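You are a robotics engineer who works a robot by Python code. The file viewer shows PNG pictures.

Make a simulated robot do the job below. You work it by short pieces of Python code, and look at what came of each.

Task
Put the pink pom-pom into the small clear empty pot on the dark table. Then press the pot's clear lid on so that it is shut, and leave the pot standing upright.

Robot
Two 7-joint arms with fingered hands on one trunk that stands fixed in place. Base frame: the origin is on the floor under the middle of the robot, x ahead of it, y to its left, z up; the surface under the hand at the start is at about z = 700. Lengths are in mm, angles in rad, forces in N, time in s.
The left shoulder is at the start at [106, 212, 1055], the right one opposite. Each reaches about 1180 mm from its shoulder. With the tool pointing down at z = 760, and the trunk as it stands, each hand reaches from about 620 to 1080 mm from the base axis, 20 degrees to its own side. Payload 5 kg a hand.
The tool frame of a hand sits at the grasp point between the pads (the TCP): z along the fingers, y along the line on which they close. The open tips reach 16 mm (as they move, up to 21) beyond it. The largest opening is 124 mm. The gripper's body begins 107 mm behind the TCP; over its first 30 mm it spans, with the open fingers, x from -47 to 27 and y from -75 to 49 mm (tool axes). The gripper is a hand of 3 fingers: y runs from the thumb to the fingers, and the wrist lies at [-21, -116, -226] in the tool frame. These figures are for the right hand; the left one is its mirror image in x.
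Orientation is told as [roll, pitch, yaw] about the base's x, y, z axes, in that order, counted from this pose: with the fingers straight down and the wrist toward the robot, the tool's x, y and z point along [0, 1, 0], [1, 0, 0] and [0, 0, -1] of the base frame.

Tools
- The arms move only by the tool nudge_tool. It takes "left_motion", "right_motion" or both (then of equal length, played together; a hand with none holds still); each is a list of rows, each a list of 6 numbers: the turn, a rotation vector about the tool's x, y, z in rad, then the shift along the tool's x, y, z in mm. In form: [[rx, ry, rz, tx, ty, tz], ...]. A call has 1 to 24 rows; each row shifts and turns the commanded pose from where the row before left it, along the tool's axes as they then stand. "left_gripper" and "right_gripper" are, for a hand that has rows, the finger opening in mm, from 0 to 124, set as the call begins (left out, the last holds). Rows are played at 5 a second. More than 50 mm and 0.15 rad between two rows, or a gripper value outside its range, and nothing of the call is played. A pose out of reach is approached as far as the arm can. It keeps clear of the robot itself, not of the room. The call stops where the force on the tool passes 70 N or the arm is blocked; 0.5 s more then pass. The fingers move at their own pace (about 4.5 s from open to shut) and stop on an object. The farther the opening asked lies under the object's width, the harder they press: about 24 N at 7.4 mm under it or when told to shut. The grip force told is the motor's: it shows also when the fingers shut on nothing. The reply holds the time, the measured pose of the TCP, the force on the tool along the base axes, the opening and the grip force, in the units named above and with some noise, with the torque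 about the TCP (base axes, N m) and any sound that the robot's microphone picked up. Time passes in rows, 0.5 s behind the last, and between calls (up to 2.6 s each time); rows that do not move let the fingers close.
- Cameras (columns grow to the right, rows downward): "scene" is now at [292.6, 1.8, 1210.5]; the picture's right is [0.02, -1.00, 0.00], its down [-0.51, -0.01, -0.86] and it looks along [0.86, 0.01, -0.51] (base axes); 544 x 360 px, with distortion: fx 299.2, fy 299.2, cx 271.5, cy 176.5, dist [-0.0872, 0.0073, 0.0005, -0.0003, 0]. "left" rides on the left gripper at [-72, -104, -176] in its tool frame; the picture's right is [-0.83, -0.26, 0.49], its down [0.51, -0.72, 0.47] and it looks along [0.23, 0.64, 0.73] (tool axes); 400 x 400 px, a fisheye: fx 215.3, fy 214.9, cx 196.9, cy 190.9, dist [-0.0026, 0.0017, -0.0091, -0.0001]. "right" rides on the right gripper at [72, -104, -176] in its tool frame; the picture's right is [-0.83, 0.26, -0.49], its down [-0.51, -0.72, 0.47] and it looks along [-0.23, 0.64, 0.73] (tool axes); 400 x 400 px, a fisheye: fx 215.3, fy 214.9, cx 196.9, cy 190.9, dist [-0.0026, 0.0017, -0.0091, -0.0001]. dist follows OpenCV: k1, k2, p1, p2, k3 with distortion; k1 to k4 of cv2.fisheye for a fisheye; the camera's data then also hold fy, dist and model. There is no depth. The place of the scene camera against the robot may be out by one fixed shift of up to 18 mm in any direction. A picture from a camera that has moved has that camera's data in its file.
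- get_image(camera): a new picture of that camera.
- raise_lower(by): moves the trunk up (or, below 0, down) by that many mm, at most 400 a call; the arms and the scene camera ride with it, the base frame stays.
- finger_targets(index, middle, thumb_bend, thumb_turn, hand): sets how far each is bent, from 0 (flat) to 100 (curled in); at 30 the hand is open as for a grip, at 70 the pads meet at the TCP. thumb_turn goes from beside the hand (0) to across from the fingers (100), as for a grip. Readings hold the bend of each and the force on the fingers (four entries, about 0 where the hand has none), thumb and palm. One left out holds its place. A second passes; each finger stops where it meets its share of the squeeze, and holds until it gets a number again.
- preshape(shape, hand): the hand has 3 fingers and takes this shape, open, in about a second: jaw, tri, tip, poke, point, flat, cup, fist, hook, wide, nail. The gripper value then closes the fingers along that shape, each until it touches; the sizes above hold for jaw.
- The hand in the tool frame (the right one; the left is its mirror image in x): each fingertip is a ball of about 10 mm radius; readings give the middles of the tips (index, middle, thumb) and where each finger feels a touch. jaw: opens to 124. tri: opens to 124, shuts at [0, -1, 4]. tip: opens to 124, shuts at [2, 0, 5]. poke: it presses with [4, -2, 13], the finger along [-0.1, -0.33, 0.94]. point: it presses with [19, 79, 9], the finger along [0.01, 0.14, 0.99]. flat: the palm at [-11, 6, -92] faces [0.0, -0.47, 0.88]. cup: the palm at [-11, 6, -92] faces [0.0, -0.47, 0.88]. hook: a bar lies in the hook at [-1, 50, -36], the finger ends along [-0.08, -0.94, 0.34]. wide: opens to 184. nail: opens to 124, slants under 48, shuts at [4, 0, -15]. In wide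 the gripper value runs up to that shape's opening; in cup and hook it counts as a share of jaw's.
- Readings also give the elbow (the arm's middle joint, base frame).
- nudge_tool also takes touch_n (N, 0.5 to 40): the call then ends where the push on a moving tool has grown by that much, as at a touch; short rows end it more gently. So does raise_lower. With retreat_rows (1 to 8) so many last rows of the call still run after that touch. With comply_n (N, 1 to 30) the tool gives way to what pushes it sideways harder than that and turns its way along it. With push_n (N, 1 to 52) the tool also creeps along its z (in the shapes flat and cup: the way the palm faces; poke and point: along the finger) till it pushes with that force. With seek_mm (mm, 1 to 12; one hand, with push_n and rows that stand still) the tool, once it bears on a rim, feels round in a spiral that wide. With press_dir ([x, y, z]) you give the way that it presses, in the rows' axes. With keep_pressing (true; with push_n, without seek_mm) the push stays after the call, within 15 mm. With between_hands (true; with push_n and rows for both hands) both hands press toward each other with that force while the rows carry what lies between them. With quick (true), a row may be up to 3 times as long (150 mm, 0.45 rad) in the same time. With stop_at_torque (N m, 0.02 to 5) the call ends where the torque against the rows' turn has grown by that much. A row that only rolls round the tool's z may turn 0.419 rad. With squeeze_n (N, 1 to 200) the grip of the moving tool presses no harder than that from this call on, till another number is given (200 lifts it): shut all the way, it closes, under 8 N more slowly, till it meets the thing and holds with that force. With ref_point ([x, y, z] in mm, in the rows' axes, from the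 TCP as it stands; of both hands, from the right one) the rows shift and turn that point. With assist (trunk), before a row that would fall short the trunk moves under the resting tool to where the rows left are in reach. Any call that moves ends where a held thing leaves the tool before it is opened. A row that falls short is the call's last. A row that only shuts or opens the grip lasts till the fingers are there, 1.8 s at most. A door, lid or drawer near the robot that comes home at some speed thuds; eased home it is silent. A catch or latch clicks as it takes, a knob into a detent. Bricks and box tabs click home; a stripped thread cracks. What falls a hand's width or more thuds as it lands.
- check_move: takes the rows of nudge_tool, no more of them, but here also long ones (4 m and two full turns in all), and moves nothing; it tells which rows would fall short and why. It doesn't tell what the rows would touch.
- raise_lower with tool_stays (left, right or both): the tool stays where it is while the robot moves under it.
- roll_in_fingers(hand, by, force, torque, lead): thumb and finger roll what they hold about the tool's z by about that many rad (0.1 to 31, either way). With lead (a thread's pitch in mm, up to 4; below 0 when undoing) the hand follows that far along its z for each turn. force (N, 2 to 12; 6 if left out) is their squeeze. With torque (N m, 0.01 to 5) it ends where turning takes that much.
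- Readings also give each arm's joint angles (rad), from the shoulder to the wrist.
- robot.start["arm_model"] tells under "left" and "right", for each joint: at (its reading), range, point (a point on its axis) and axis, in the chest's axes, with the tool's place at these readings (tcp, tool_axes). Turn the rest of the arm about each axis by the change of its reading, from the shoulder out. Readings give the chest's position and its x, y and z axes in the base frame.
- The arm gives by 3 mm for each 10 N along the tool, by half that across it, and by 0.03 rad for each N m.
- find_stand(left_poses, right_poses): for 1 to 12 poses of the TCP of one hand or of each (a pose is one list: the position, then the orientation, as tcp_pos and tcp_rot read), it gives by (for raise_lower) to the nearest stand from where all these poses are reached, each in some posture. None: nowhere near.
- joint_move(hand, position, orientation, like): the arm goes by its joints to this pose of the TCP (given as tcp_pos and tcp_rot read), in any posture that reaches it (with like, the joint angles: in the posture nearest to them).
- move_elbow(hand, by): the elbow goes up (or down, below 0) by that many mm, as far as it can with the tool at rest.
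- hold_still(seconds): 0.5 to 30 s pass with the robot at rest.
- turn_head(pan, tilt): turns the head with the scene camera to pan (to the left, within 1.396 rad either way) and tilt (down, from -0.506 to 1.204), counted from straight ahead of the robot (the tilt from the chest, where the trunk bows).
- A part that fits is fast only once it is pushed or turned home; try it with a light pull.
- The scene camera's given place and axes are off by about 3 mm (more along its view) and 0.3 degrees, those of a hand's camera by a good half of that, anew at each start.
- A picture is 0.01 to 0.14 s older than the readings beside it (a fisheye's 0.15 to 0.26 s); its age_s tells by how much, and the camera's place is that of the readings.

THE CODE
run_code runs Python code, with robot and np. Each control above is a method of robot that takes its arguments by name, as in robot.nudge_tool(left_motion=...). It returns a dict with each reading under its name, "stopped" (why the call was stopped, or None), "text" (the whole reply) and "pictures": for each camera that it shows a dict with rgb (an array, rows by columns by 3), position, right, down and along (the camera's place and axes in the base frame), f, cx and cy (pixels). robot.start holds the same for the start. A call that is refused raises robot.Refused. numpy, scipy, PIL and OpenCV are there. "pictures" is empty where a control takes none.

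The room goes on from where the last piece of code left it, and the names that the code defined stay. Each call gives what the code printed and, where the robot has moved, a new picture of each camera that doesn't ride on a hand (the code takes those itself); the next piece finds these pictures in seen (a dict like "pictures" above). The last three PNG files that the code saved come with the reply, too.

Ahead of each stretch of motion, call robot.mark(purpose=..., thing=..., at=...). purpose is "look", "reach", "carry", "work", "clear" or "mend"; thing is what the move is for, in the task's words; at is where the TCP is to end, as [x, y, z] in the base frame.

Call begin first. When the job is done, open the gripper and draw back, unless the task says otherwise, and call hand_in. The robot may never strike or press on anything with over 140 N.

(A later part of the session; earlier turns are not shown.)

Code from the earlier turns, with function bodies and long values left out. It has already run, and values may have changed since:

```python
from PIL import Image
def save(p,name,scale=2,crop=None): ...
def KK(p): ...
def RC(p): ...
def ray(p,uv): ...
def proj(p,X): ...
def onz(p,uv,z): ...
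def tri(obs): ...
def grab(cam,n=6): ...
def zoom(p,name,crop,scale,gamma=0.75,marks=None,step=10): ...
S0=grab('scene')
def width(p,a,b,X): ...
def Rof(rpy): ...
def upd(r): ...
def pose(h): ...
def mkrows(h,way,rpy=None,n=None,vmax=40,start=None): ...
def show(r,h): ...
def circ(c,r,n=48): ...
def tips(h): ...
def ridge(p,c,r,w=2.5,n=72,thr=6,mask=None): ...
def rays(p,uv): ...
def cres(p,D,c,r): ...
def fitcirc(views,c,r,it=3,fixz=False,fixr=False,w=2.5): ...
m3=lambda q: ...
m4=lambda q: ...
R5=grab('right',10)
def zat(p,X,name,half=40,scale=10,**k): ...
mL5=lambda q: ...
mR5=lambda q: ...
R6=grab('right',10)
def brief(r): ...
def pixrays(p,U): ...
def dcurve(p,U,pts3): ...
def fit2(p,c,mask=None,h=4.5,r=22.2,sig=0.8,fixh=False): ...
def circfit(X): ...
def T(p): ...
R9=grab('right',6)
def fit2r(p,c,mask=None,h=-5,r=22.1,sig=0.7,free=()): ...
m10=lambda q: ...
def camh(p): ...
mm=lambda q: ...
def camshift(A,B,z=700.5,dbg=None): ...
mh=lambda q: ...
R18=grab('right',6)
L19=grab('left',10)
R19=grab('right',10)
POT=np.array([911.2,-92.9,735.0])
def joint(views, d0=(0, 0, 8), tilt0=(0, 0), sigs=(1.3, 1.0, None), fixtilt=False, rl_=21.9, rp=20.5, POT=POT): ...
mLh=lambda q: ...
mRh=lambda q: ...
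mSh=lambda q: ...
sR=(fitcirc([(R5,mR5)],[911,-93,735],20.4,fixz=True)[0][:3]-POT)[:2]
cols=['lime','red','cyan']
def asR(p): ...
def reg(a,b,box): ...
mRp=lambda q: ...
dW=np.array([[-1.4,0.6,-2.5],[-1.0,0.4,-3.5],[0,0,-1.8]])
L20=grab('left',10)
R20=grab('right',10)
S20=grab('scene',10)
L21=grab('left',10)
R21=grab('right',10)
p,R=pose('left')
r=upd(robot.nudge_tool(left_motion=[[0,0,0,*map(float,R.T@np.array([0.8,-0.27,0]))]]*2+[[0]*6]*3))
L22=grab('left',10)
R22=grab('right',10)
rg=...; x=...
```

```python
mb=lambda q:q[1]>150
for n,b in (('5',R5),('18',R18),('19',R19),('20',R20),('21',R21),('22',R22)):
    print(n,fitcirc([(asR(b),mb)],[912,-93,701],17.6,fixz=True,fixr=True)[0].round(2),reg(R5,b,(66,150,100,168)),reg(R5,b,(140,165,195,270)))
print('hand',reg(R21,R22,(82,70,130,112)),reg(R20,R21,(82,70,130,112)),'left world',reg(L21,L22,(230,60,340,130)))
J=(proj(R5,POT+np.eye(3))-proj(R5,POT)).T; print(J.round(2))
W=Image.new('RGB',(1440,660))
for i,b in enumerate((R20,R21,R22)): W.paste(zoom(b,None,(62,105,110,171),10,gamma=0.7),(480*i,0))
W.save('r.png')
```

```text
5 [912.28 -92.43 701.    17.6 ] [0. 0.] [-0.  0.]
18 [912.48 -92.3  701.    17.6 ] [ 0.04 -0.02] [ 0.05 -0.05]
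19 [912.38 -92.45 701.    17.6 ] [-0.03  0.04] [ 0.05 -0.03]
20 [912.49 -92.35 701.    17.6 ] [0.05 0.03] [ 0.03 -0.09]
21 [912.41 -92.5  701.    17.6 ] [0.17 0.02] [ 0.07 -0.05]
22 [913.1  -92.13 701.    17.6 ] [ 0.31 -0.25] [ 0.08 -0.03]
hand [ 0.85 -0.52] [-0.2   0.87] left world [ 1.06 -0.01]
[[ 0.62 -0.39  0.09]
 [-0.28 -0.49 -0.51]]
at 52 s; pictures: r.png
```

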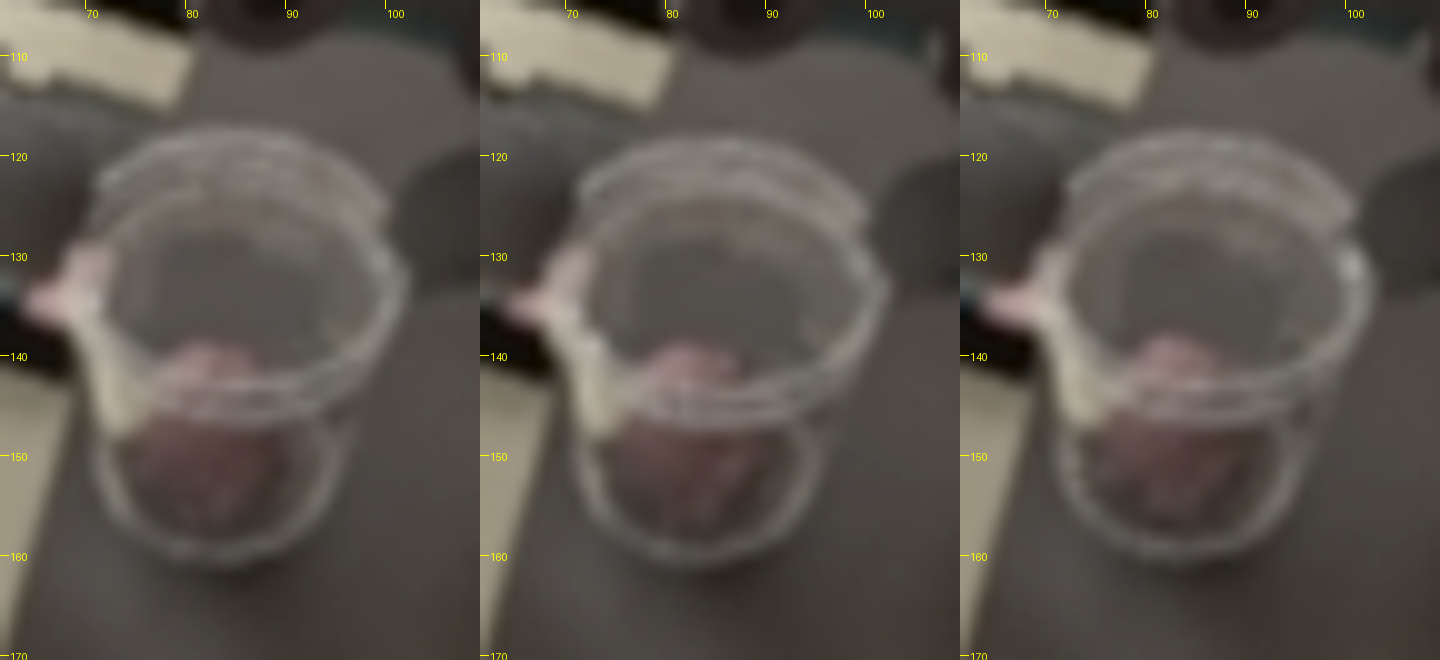

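```python
p,R=pose('left')
robot.mark(purpose='work',thing="pot's clear lid",at=[913.8,-89.7,729])
r=upd(robot.nudge_tool(left_motion=[[0,0,0,*map(float,R.T@np.array(d))] for d in ([0.2,-0.1,0.6],[0.7,-0.55,0])]+[[0]*6]))
L23=grab('left',8); R23=grab('right',8)
x,rg=joint([(L23,mLh,0.7,[0.5,0]),(asR(R23),mRh,0.85,[1.1,-0.3])],d0=[0,0,2.7],sigs=(0.9,None,None)); print(x.round(2))
if np.linalg.norm(x[:2])<0.9:
    r=upd(robot.nudge_tool(left_motion=[[0]*6]*9,push_n=8,press_dir=[float(v) for v in R.T@[0,0,-1]])); brief(r)
    L24=grab('left',8); R24=grab('right',8)
    for d0 in ([0,0,1],[0,0,-2]):
        x,rg=joint([(L24,mLh,0.7,[0.5,0]),(asR(R24),mRh,0.85,[1.1,-0.3])],d0=d0,sigs=(0.9,None,None)); print(x.round(2))
    zoom(L24,'l.png',(170,200,240,270),13); zoom(asR(R24),'r.png',(50,95,122,175),12,gamma=0.8)
```

```text
[ 0.3   0.38  1.33 -0.01 -0.01  0.78  1.    1.1  -0.12]
t: 54.2
left_tcp_pos: [915.5, -90.2, 730.6]
left_tcp_rot: [-0.031, -0.029, -0.595]
left_contact_force: [0.4, 0.8, 7.9]
left_mean force: [-0.28, 0.38, 5.87]
left_wrist_torque: [-0.02, 0.01, 0.01]
left_grip_width: 37.3
left_finger_force: 2.3
left_bend: [70.0, 97.0, 50.0, 100.0]
left_finger forces: [5.8, 0.0, 0.0, 0.1, 5.9, 0.0]
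left_fingertips: [[-3.9, 27.3, -14.8], [11.6, -4.3, -64.0], [-3.3, -29.9, -16.1]]
left_touch: [[-2.0, 22.2, -7.1], -, [-3.9, -23.4, -8.4]]
left_joint angles: [1.676, 0.229, -0.883, 1.36, 0.77, -1.241, 0.23]
[ 0.66 -0.34 -2.14 -0.01 -0.    0.83  0.7   1.21 -0.59]
[ 0.66 -0.34 -2.14 -0.01 -0.    0.83  0.7   1.21 -0.59]
at 54 s; pictures: scene, l.png, r.png
```

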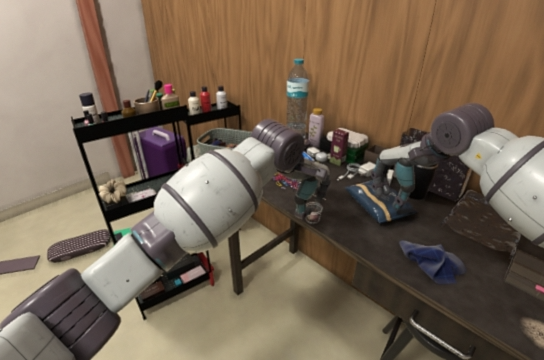

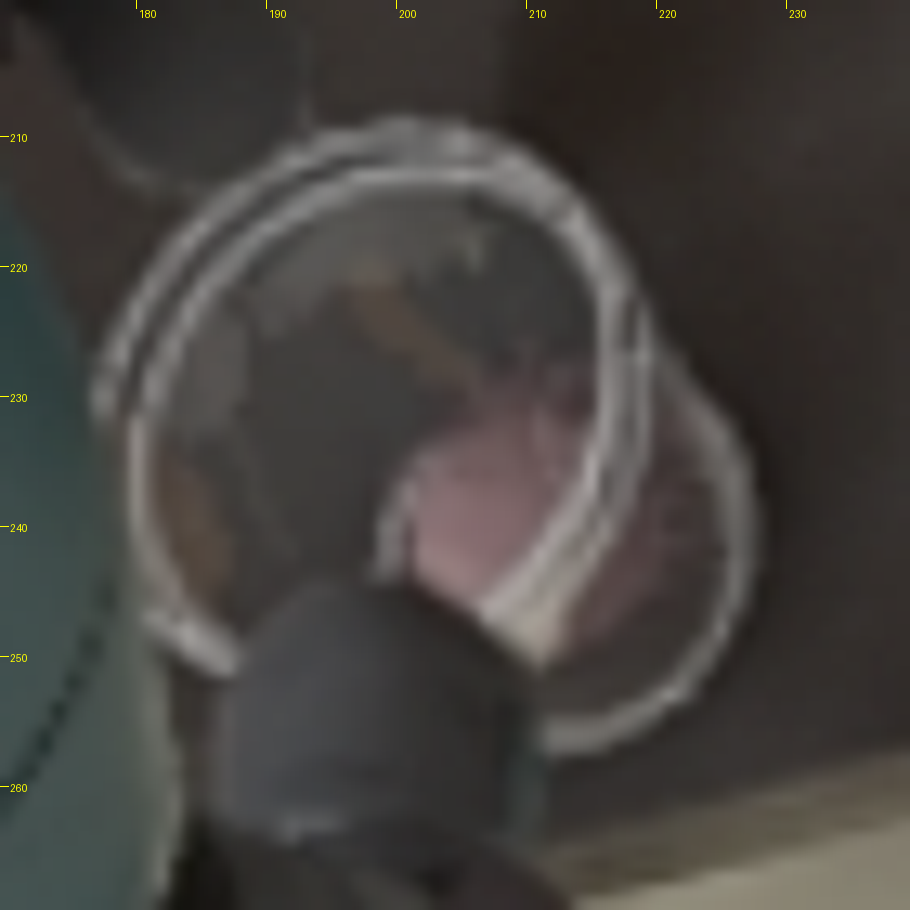

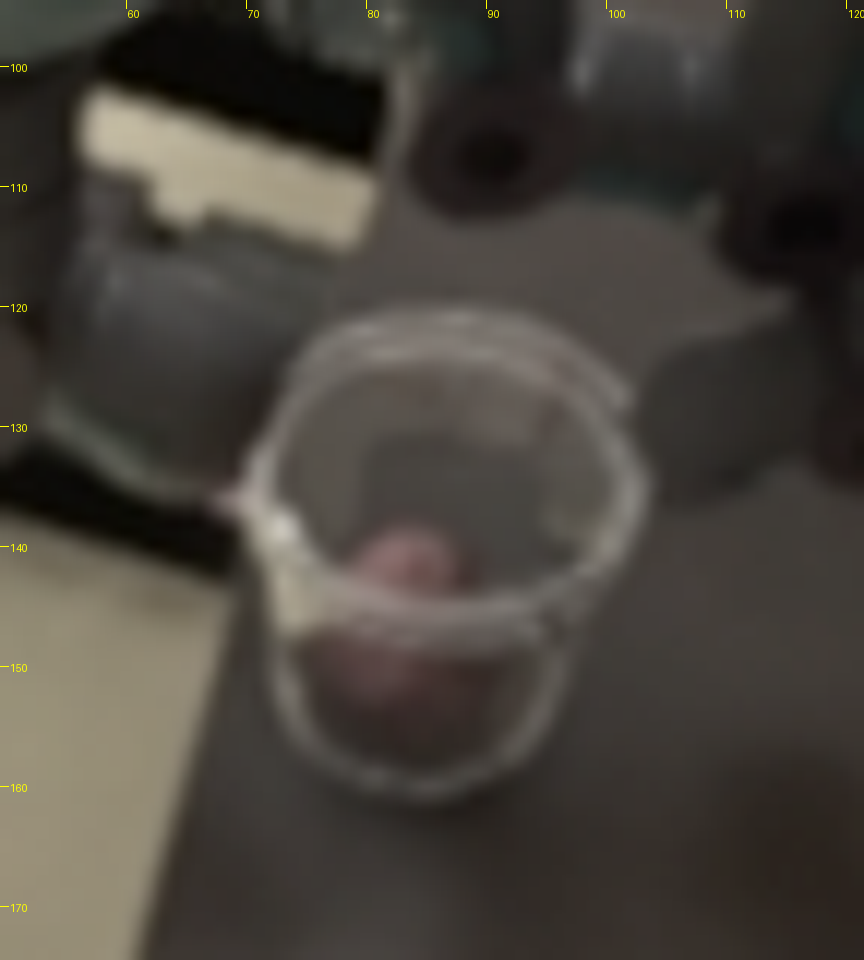

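```python
p,R=pose('left')
r=upd(robot.nudge_tool(left_motion=[[0]*6]*9,push_n=20,press_dir=[float(v) for v in R.T@[0,0,-1]])); brief(r)
print([k for k in r if not k.startswith(('left','right'))])
L25=grab('left',8); R25=grab('right',8)
for d0 in ([0,0,-1],[0,0,-3.5]):
    x,rg=joint([(L25,mLh,0.7,[0.8,0.5]),(asR(R25),mRh,0.85,[1.2,-0.5])],d0=d0,sigs=(0.9,None,None)); print(x.round(2))
for n,b in (('23',R23),('24',R24),('25',R25)): print(n,fitcirc([(asR(b),mb)],[912,-93,701],17.6,fixz=True,fixr=True)[0].round(2))
zoom(L25,'l.png',(170,200,240,270),13); zoom(asR(R25),'r.png',(50,95,122,175),12,gamma=0.8)
```

```text
t: 56.2
left_tcp_pos: [915.0, -90.8, 727.8]
left_tcp_rot: [-0.03, -0.038, -0.597]
left_contact_force: [0.1, 1.7, 19.0]
left_mean force: [-0.23, 1.19, 16.86]
left_wrist_torque: [-0.08, -0.01, 0.0]
left_grip_width: 39.3
left_finger_force: 3.2
left_bend: [70.0, 97.0, 50.0, 100.0]
left_finger forces: [12.8, 0.0, 0.0, 0.0, 10.9, 0.0]
left_fingertips: [[-4.0, 28.4, -15.8], [11.6, -4.3, -64.0], [-2.1, -30.3, -17.6]]
left_touch: [[-3.0, 22.7, -9.3], -, [-3.8, -22.3, -10.2]]
left_joint angles: [1.669, 0.227, -0.883, 1.358, 0.764, -1.23, 0.229]
heard: snap
['stopped', 'text', 't', 'trunk travel left (down, up)', 'chest position', 'chest axes', 'head pan, tilt', 'heard', 'pictures']
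[ 0.49 -0.24 -3.21 -0.01  0.    0.8  -0.4   1.72 -2.46]
[ 0.49 -0.24 -3.21 -0.01  0.    0.8  -0.4   1.72 -2.46]
23 [913.46 -92.48 701.    17.6 ]
24 [913.72 -93.26 701.    17.6 ]
25 [914.3  -94.55 701.    17.6 ]
at 56 s; pictures: scene, l.png, r.png
```

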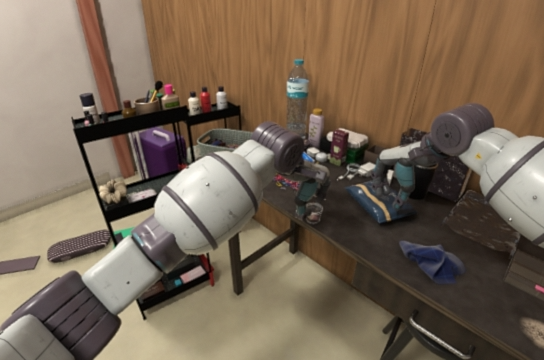

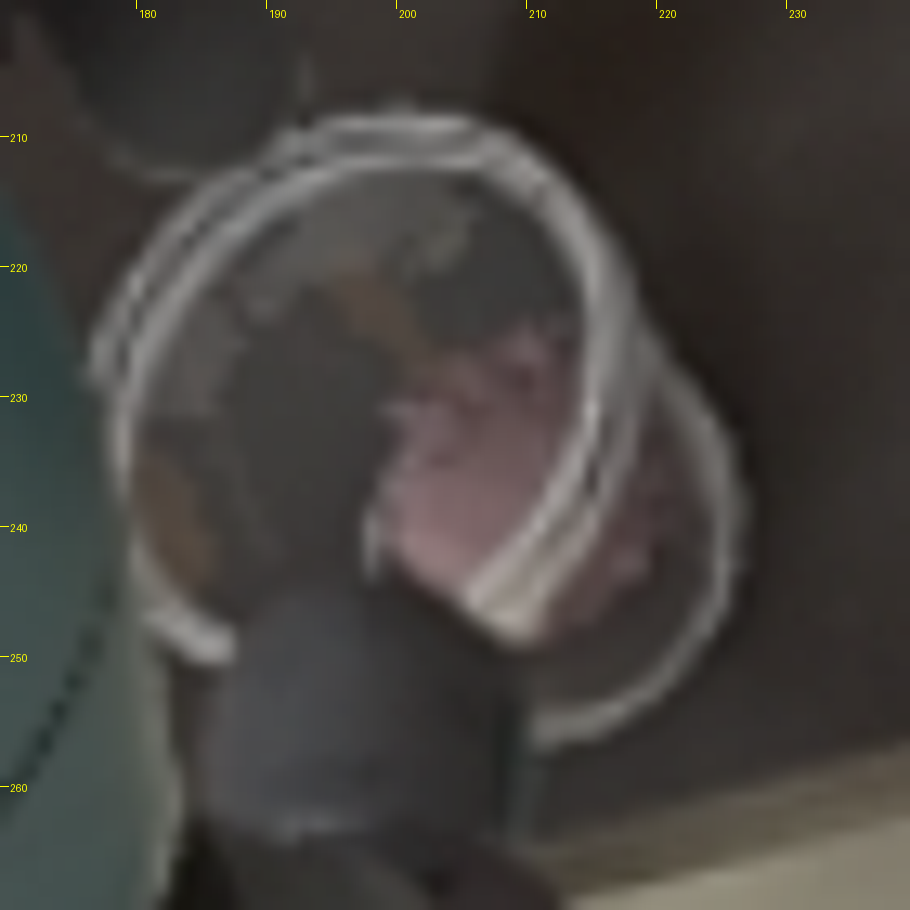

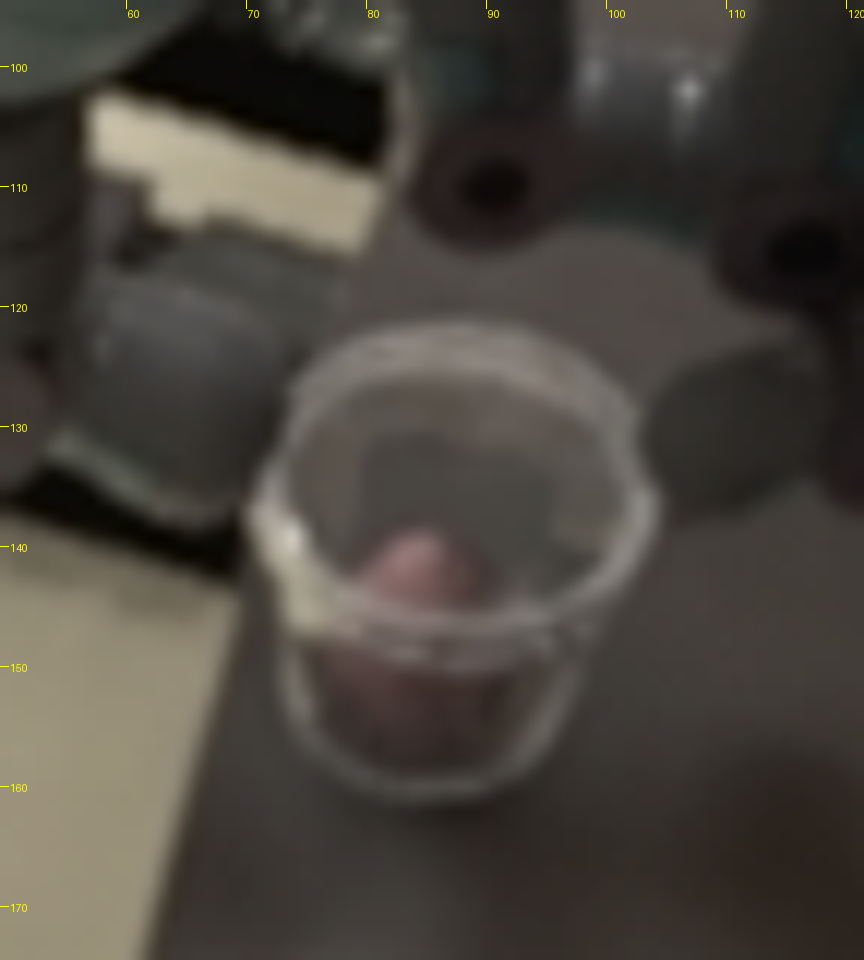

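```python
p,R=pose('left')
robot.mark(purpose='clear',thing="pot's clear lid",at=[895,-30,840])
r=upd(robot.nudge_tool(left_motion=[[0]*6]*5,push_n=2.5,press_dir=[float(v) for v in R.T@[0,0,-1]])); brief(r)
if r['left_contact_force'][2]<6:
    r=upd(robot.nudge_tool(left_motion=[[0,0,0,*map(float,R.T@np.array([0,0,d]))] for d in (0.3,0.5,1.0,1.5)],left_gripper=52)); brief(r)
L26=grab('left',6); R26=grab('right',6)
zoom(L26,'l.png',(155,185,245,285),10); zoom(R26,'r.png',(45,95,127,175),12,gamma=0.8)
```

```text
t: 57.5
left_tcp_pos: [916.5, -89.0, 729.2]
left_tcp_rot: [-0.03, -0.03, -0.599]
left_contact_force: [-0.9, -0.6, 2.5]
left_mean force: [0.08, -0.73, 7.68]
left_wrist_torque: [-0.04, -0.02, -0.04]
left_grip_width: 37.0
left_finger_force: 2.9
left_bend: [70.0, 97.0, 50.0, 100.0]
left_finger forces: [4.8, 0.1, 0.0, 0.0, 3.9, 0.1]
left_fingertips: [[-4.3, 28.6, -14.8], [11.6, -4.3, -64.0], [-3.4, -29.5, -15.3]]
left_touch: [[-3.0, 21.9, -8.0], -, [-4.3, -23.1, -8.3]]
left_joint angles: [1.674, 0.227, -0.881, 1.358, 0.766, -1.243, 0.229]
t: 59.5
left_tcp_pos: [915.4, -88.7, 731.7]
left_tcp_rot: [-0.029, -0.025, -0.595]
left_contact_force: [0.3, 0.5, -0.1]
left_wrist_torque: [0.02, 0.01, -0.01]
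left_grip_width: 51.8
left_finger_force: 0.1
left_bend: [60.0, 93.0, 43.0, 100.0]
left_finger forces: [0.0, 0.0, 0.0, 0.0, 0.0, 0.0]
left_fingertips: [[-3.0, 36.1, -12.8], [11.9, -4.3, -57.2], [-3.1, -36.2, -13.2]]
left_joint angles: [1.676, 0.227, -0.88, 1.36, 0.768, -1.248, 0.229]
at 60 s; pictures: scene, l.png, r.png
```

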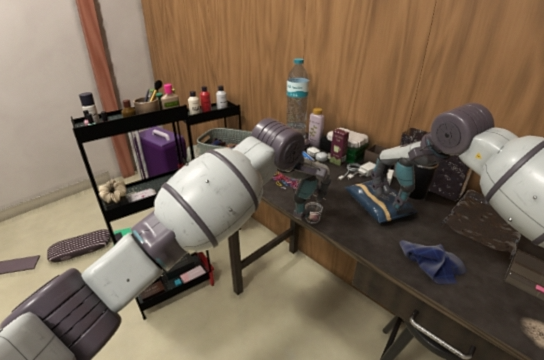

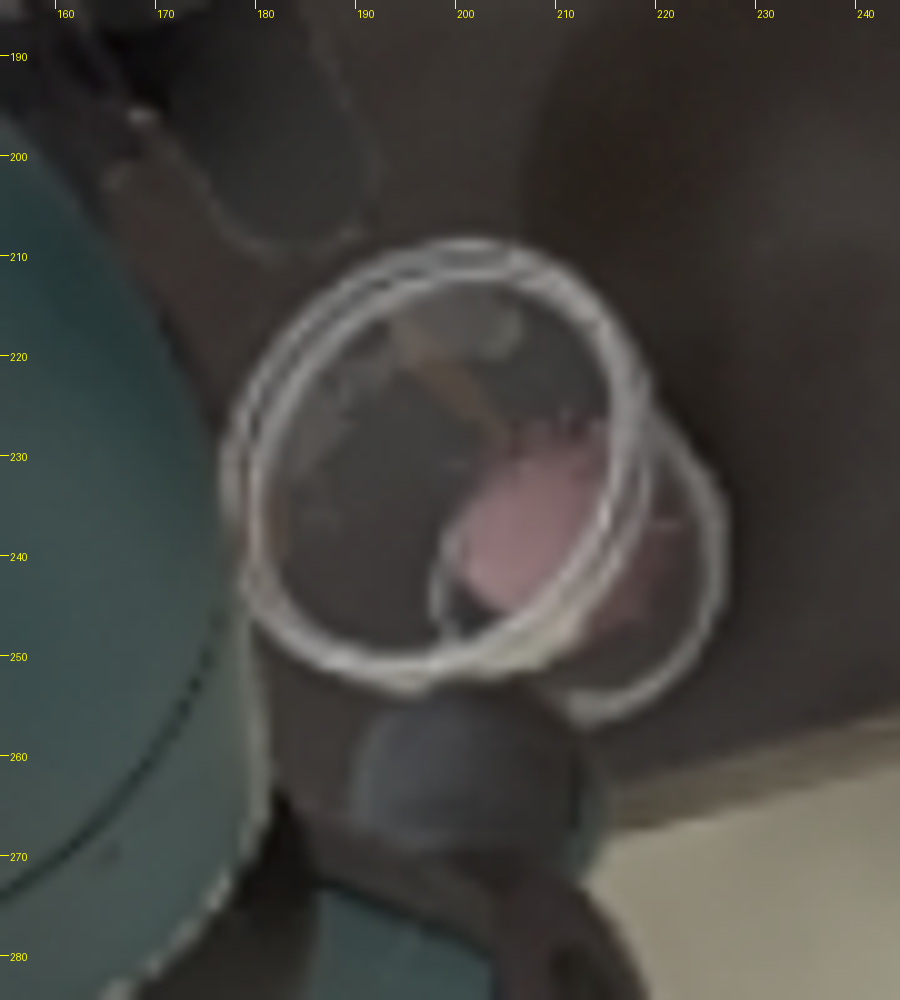

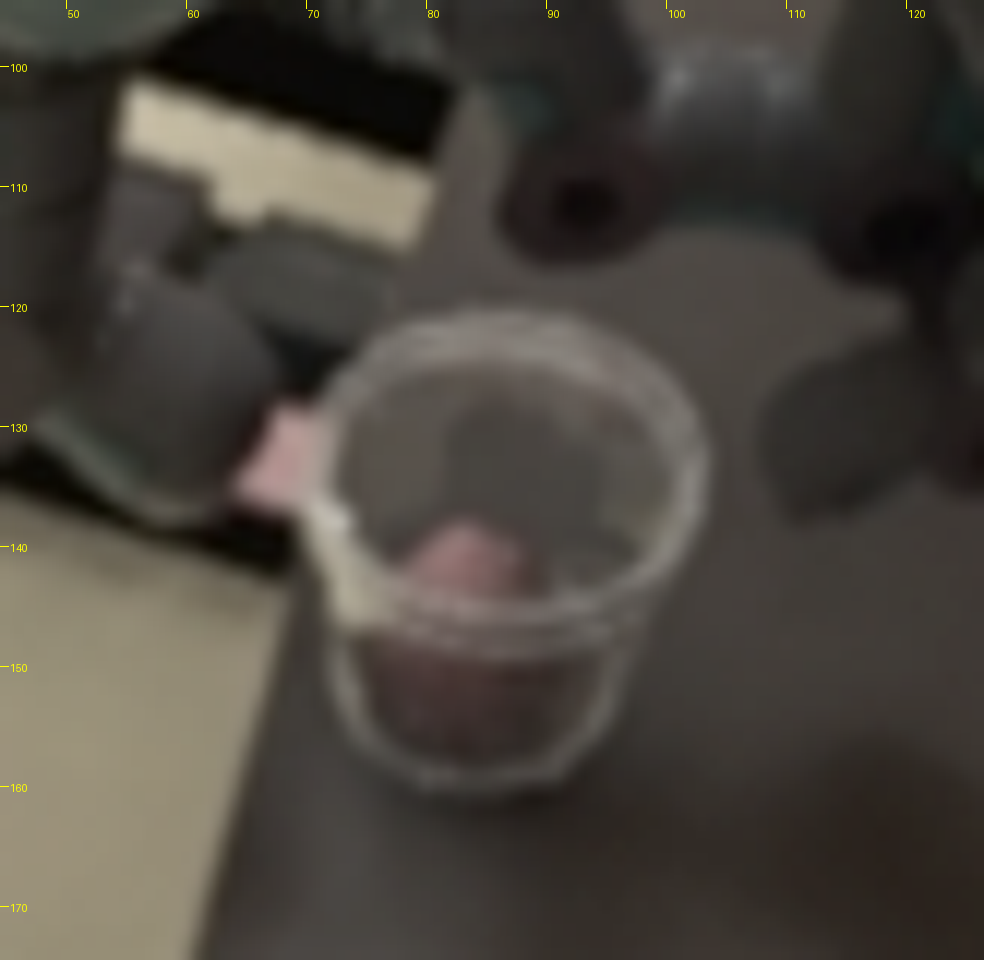

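```python
L26=grab('left',10); R26=grab('right',10)
mF=lambda q:q[0]>178 and not(q[1]>245 and q[0]>195)
for d0 in ([0,0,-1],[0,0,-3.5]):
    x,rg=joint([(L26,mF,0.7,[1.5,0.5]),(asR(R26),mRh,0.85,[1.8,-0.8])],d0=d0,sigs=(0.9,None,None)); print(x.round(3))
if x[2]<-2.6 and np.abs(x[3:5]).max()<0.03:
    p,R=pose('left'); pr,_=pose('right')
    robot.mark(purpose='clear',thing='small clear pot',at=[870,0,860])
    rl=mkrows('left',[[p[0],p[1],830],[900,-60,850],[870,0,860]],[0,0,-0.45],n=10)
    rr=mkrows('right',[[pr[0],pr[1],830],[850,-290,860]],[0,0,0.25],n=10)
    r=upd(robot.nudge_tool(left_motion=rl,right_motion=rr,left_gripper=90,right_gripper=90)); print(r['text'])
```

```text
[-0.955 -0.172 -1.354 -0.02  -0.019  2.861 -1.314  1.711 -1.312]
[-0.955 -0.172 -1.354 -0.02  -0.019  2.861 -1.314  1.711 -1.312]
at 60 s; pictures: none, as the robot has not moved
```

```python
def base(p,m,c=(913,-93,701)): return fitcirc([(p,m)],c,17.6,fixz=True,fixr=True,w=2)[0]
def top2(p,m,c,sig):
    return fit2r(p,c,m,h=5,r=21.9,sig=sig)
def hfrom(p,b,X):
    # height on the vertical through b whose image is nearest to X's image
    zs=np.arange(720,750,0.05); d=np.linalg.norm(proj(p,np.c_[np.full(len(zs),b[0]),np.full(len(zs),b[1]),zs])-proj(p,X),axis=1); return round(zs[d.argmin()]-701,2),round(d.min(),2)
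print('right cam')
for n,b in (('5',R5),('6',R6),('9',R9)):
    p=asR(b); B=base(p,mb); print(n,'rim',hfrom(p,B,fitcirc([(p,mRp)],[911,-93,735],20.4,fixz=True)[0][:3]))
for n,b,z in (('22',R22,737),('23',R23,737),('24',R24,733),('25',R25,732),('26',R26,732)):
    p=asR(b); B=base(p,lambda q:q[1]>152); o=top2(p,mRh,[913,-93.5,z],0.85); print(n,B[:2].round(2),'lid bottom',hfrom(p,B,o[0][:3]),proj(p,o[0][:3]).round(2))
print('left cam')
mbl=lambda q:(q[0]>221 and q[1]>228) or (q[0]>213 and q[1]>252)
for n,p,z in (('22',L22,737),('23',L23,737),('24',L24,733),('25',L25,732),('26',L26,732)):
    B=base(p,mbl); o=top2(p,mLh,[912,-93,z],0.7); print(n,B[:2].round(2),'lid bottom',hfrom(p,B,o[0][:3]))
B=base(L19,lambda q:(q[0]>226 and q[1]>231) or (q[0]>213 and q[1]>258),(910,-93,701)); print('19 rim',hfrom(L19,B,POT+[-2.26,0.49,0]))
W=Image.new('RGB',(1500,1160))
for i,b in enumerate((R24,R25,R26)): W.paste(zoom(b,None,(62,112,112,168),10,gamma=0.7),(500*i,0))
for i,b in enumerate((L24,L25,L26)): W.paste(zoom(b,None,(172,200,232,268),8.33,gamma=0.7),(500*i,570))
W.save('r.png')
```

```text
right cam
5 rim (np.float64(32.85), np.float64(0.07))
6 rim (np.float64(32.8), np.float64(0.06))
9 rim (np.float64(32.75), np.float64(0.1))
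22 [913.05 -92.12] lid bottom (np.float64(33.85), np.float64(0.86)) [[ 85.   133.17]]
23 [913.37 -92.46] lid bottom (np.float64(34.0), np.float64(0.51)) [[ 85.69 133.23]]
24 [913.62 -93.19] lid bottom (np.float64(30.7), np.float64(0.33)) [[ 86.01 135.22]]
25 [914.14 -94.45] lid bottom (np.float64(29.3), np.float64(0.14)) [[ 86.9  136.41]]
26 [913.79 -92.82] lid bottom (np.float64(30.0), np.float64(0.13)) [[ 86.11 135.39]]
left cam
22 [911.85 -93.  ] lid bottom (np.float64(33.8), np.float64(0.71))
23 [913.06 -91.92] lid bottom (np.float64(34.1), np.float64(0.66))
24 [913.24 -92.3 ] lid bottom (np.float64(31.05), np.float64(0.08))
25 [912.89 -93.18] lid bottom (np.float64(30.5), np.float64(0.1))
26 [914.61 -94.09] lid bottom (np.float64(31.05), np.float64(0.37))
19 rim (np.float64(31.6), np.float64(0.35))
at 60 s; pictures: r.png
```

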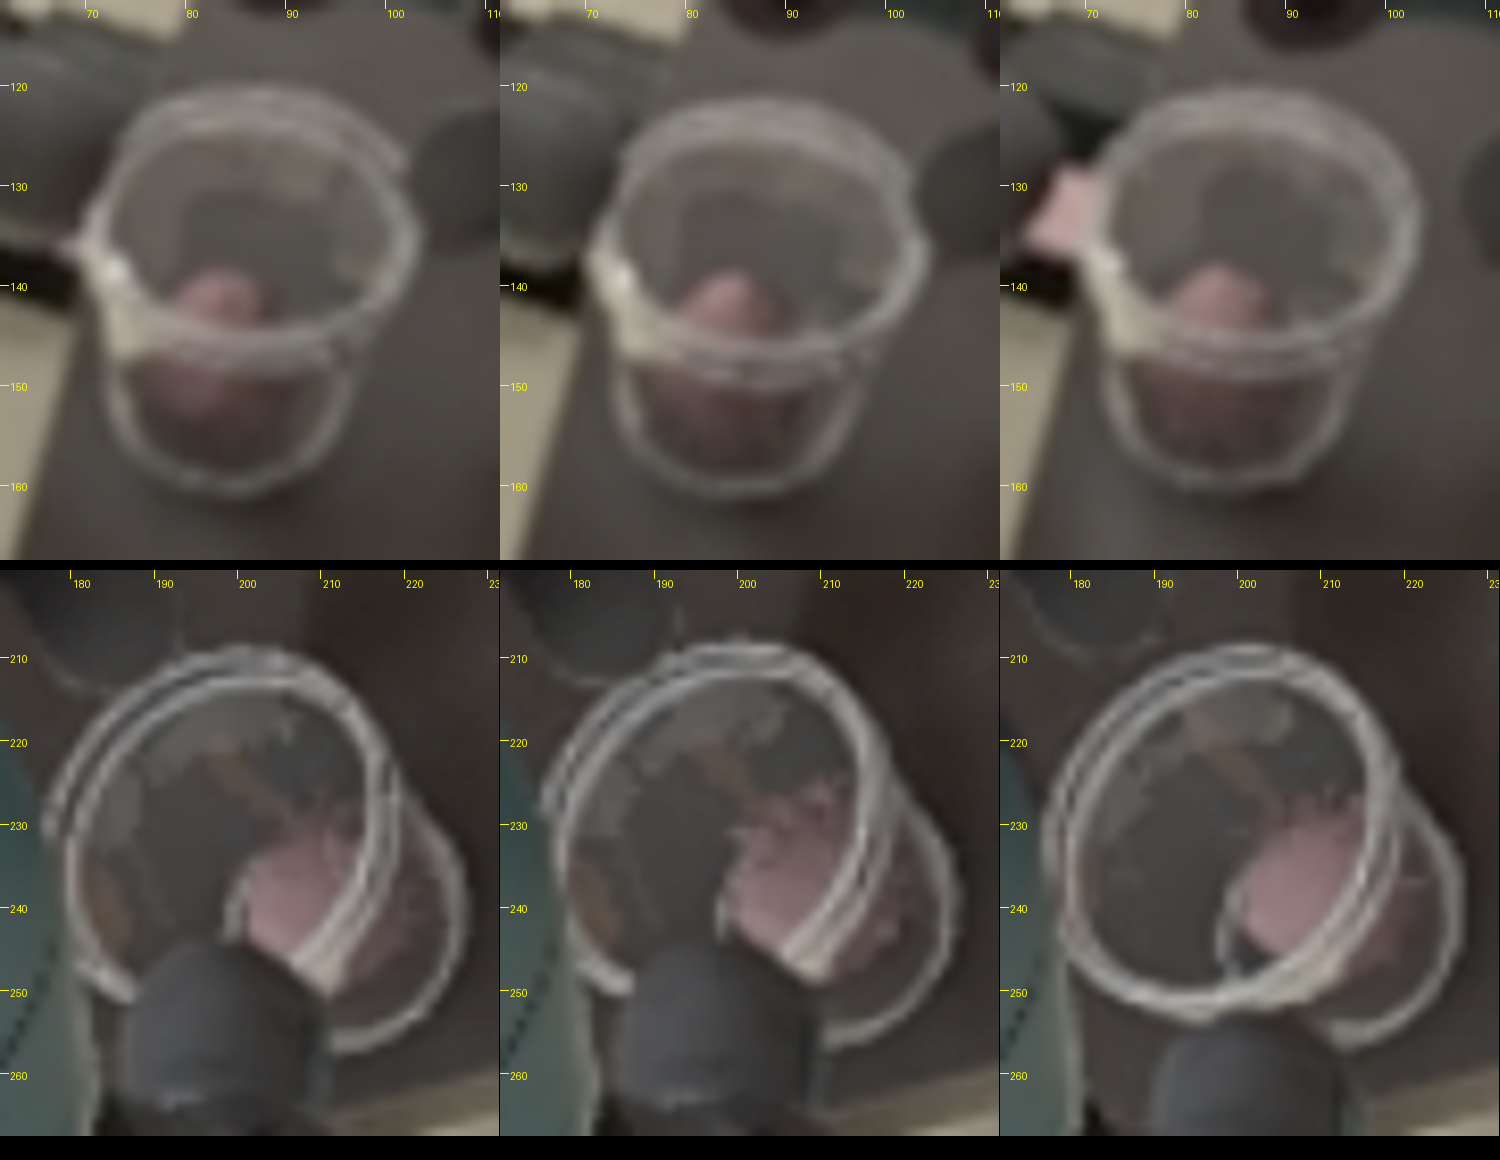

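```python
p,R=pose('left'); pr,_=pose('right')
robot.mark(purpose='clear',thing='small clear pot',at=[870,0,860])
rl=mkrows('left',[[p[0],p[1],830],[900,-60,850],[870,0,860]],[0,0,-0.5],n=10)
rr=mkrows('right',[[pr[0],pr[1],830],[850,-290,860]],[0,0,0.3],n=10)
r=upd(robot.nudge_tool(left_motion=rl,right_motion=rr,left_gripper=90,right_gripper=90)); print(r['text'])
```

```text
t: 62.0
left_tcp_pos: [869.4, -1.7, 857.0]
left_tcp_rot: [-0.003, -0.002, -0.51]
left_contact_force: [-0.5, -0.1, 0.2]
left_wrist_torque: [0.01, -0.02, -0.01]
left_grip_width: 88.5
left_finger_force: 0.1
left_shape: nail
left_bend: [41.0, 93.0, 41.0, 99.0]
left_finger forces: [0.1, 0.1, 0.0, 0.0, 0.0, 0.0]
left_fingertips: [[0.2, 54.7, 4.6], [11.9, -4.3, -57.2], [0.5, -56.4, 2.5]]
left_joint angles: [1.744, 0.374, -0.791, 1.62, 0.827, -1.515, 0.349]
left_elbow: [520.8, 363.0, 864.3]
right_tcp_pos: [851.3, -292.2, 860.5]
right_tcp_rot: [-0.001, -0.003, 0.304]
right_contact_force: [-0.4, -0.5, 0.3]
right_wrist_torque: [0.02, 0.01, -0.04]
right_grip_width: 87.8
right_finger_force: 0.1
right_shape: jaw
right_bend: [41.0, 41.0, 42.0, 99.0]
right_finger forces: [0.1, 0.1, 0.0, 0.0, 0.0, 0.1]
right_fingertips: [[9.2, 54.7, 4.6], [-16.5, 53.8, 5.5], [-0.5, -55.2, 5.0]]
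right_joint angles: [1.717, 0.887, -0.782, 1.721, -2.063, 1.361, -2.817]
right_elbow: [399.0, -564.6, 920.8]
left joints allow a turn about the tool's z of: [2.967, -2.967]
right joints allow a turn about the tool's z of: [5.934, -0.175]
trunk travel left (down, up): [-244.0, 320.0]
chest position: [89.9, 0.2, 1068.0]
chest axes: [[0.7913, 0.0, -0.6114], [-0.0001, 1.0, -0.0001], [0.6114, 0.0001, 0.7913]]
head pan, tilt: [0.017, 0.538]
at 62 s; pictures: scene
```

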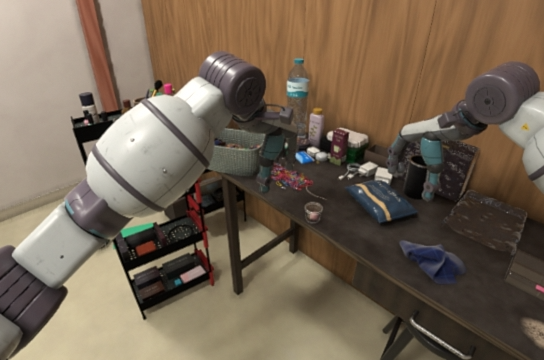

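```python
S9=grab('scene',8); L27=grab('left',8); R27=grab('right',8)
W=Image.new('RGB',(1200,1000)); W.paste(zoom(S0,None,(190,125,490,250),4,step=50),(0,0)); W.paste(zoom(S9,None,(190,125,490,250),4,step=50),(0,500)); W.save('s.png')
zat(L27,[913,-93,720],'l.png',40,11); zat(R27,[913,-93,720],'r.png',35,12)
```

```text
at 62 s; pictures: s.png, l.png, r.png
```

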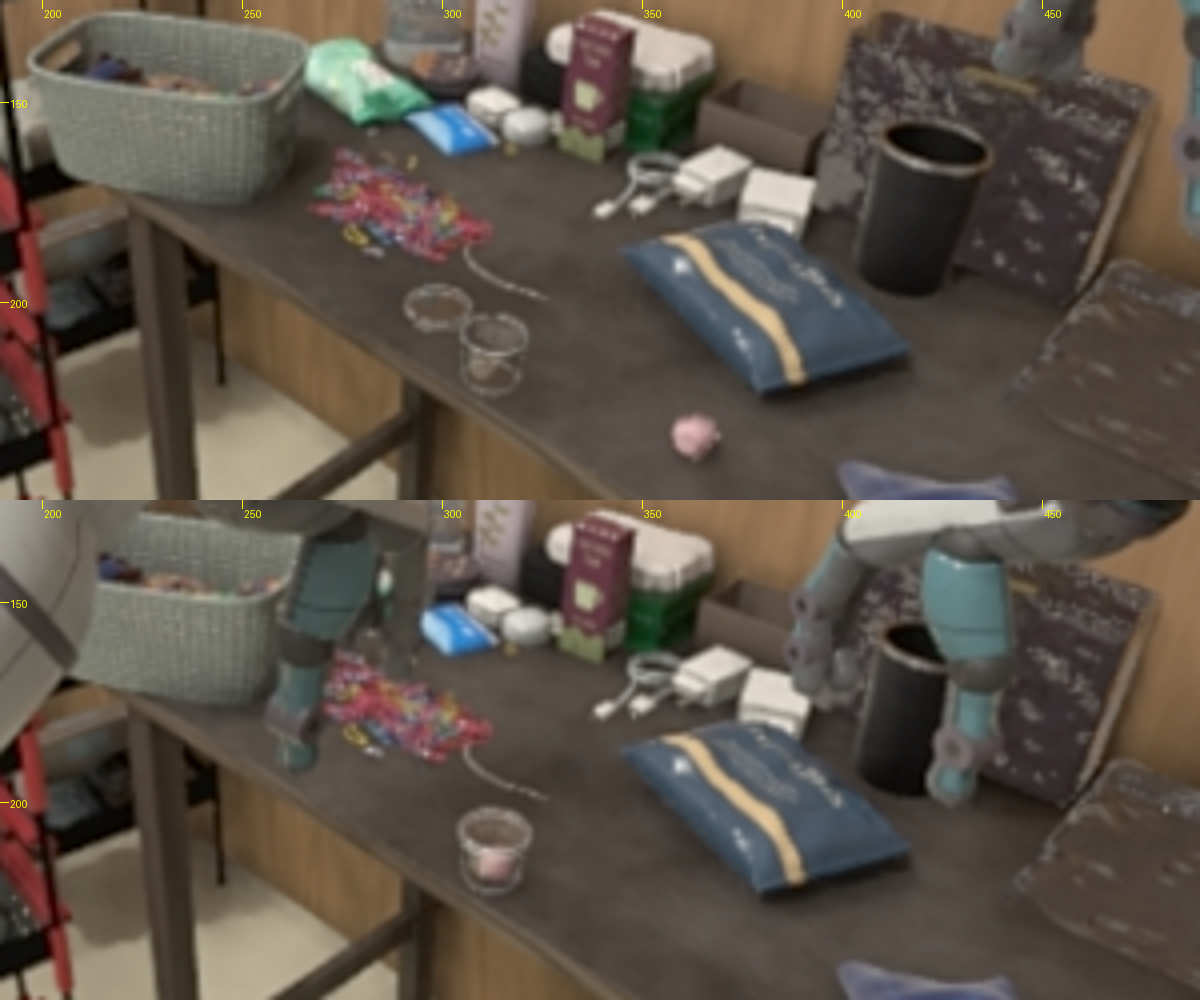

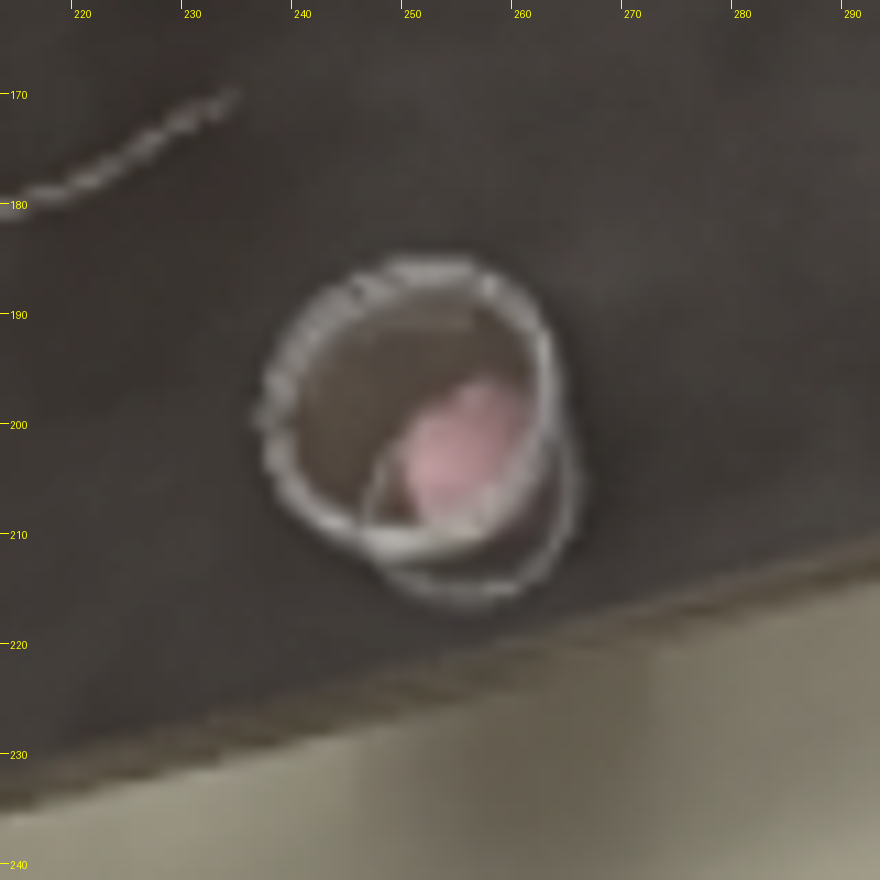

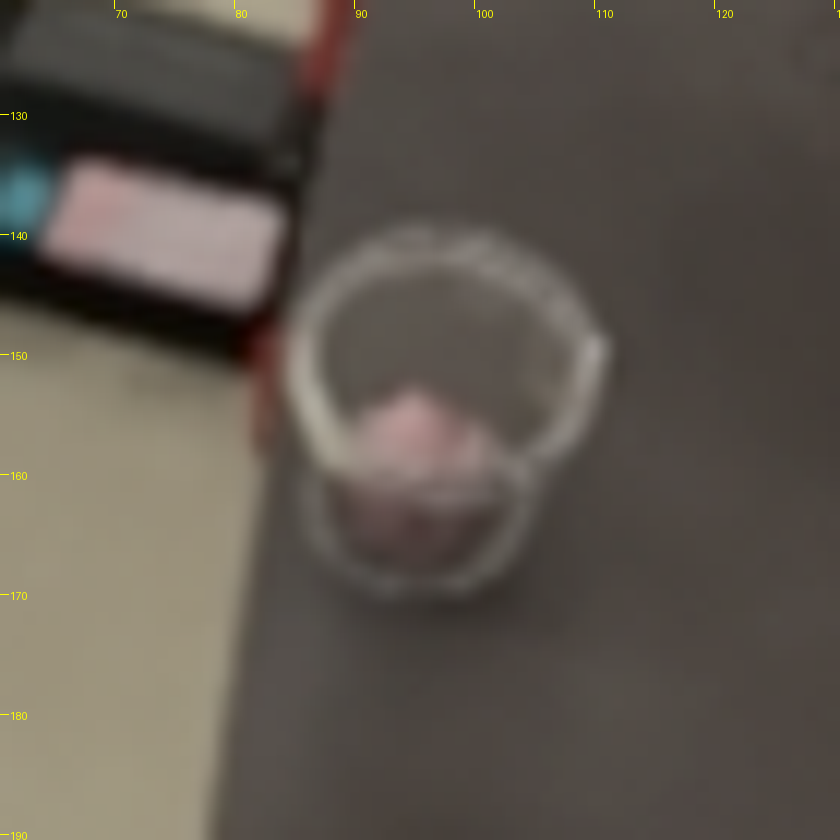

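Request:
hand_in()

```text
Handed in.
```

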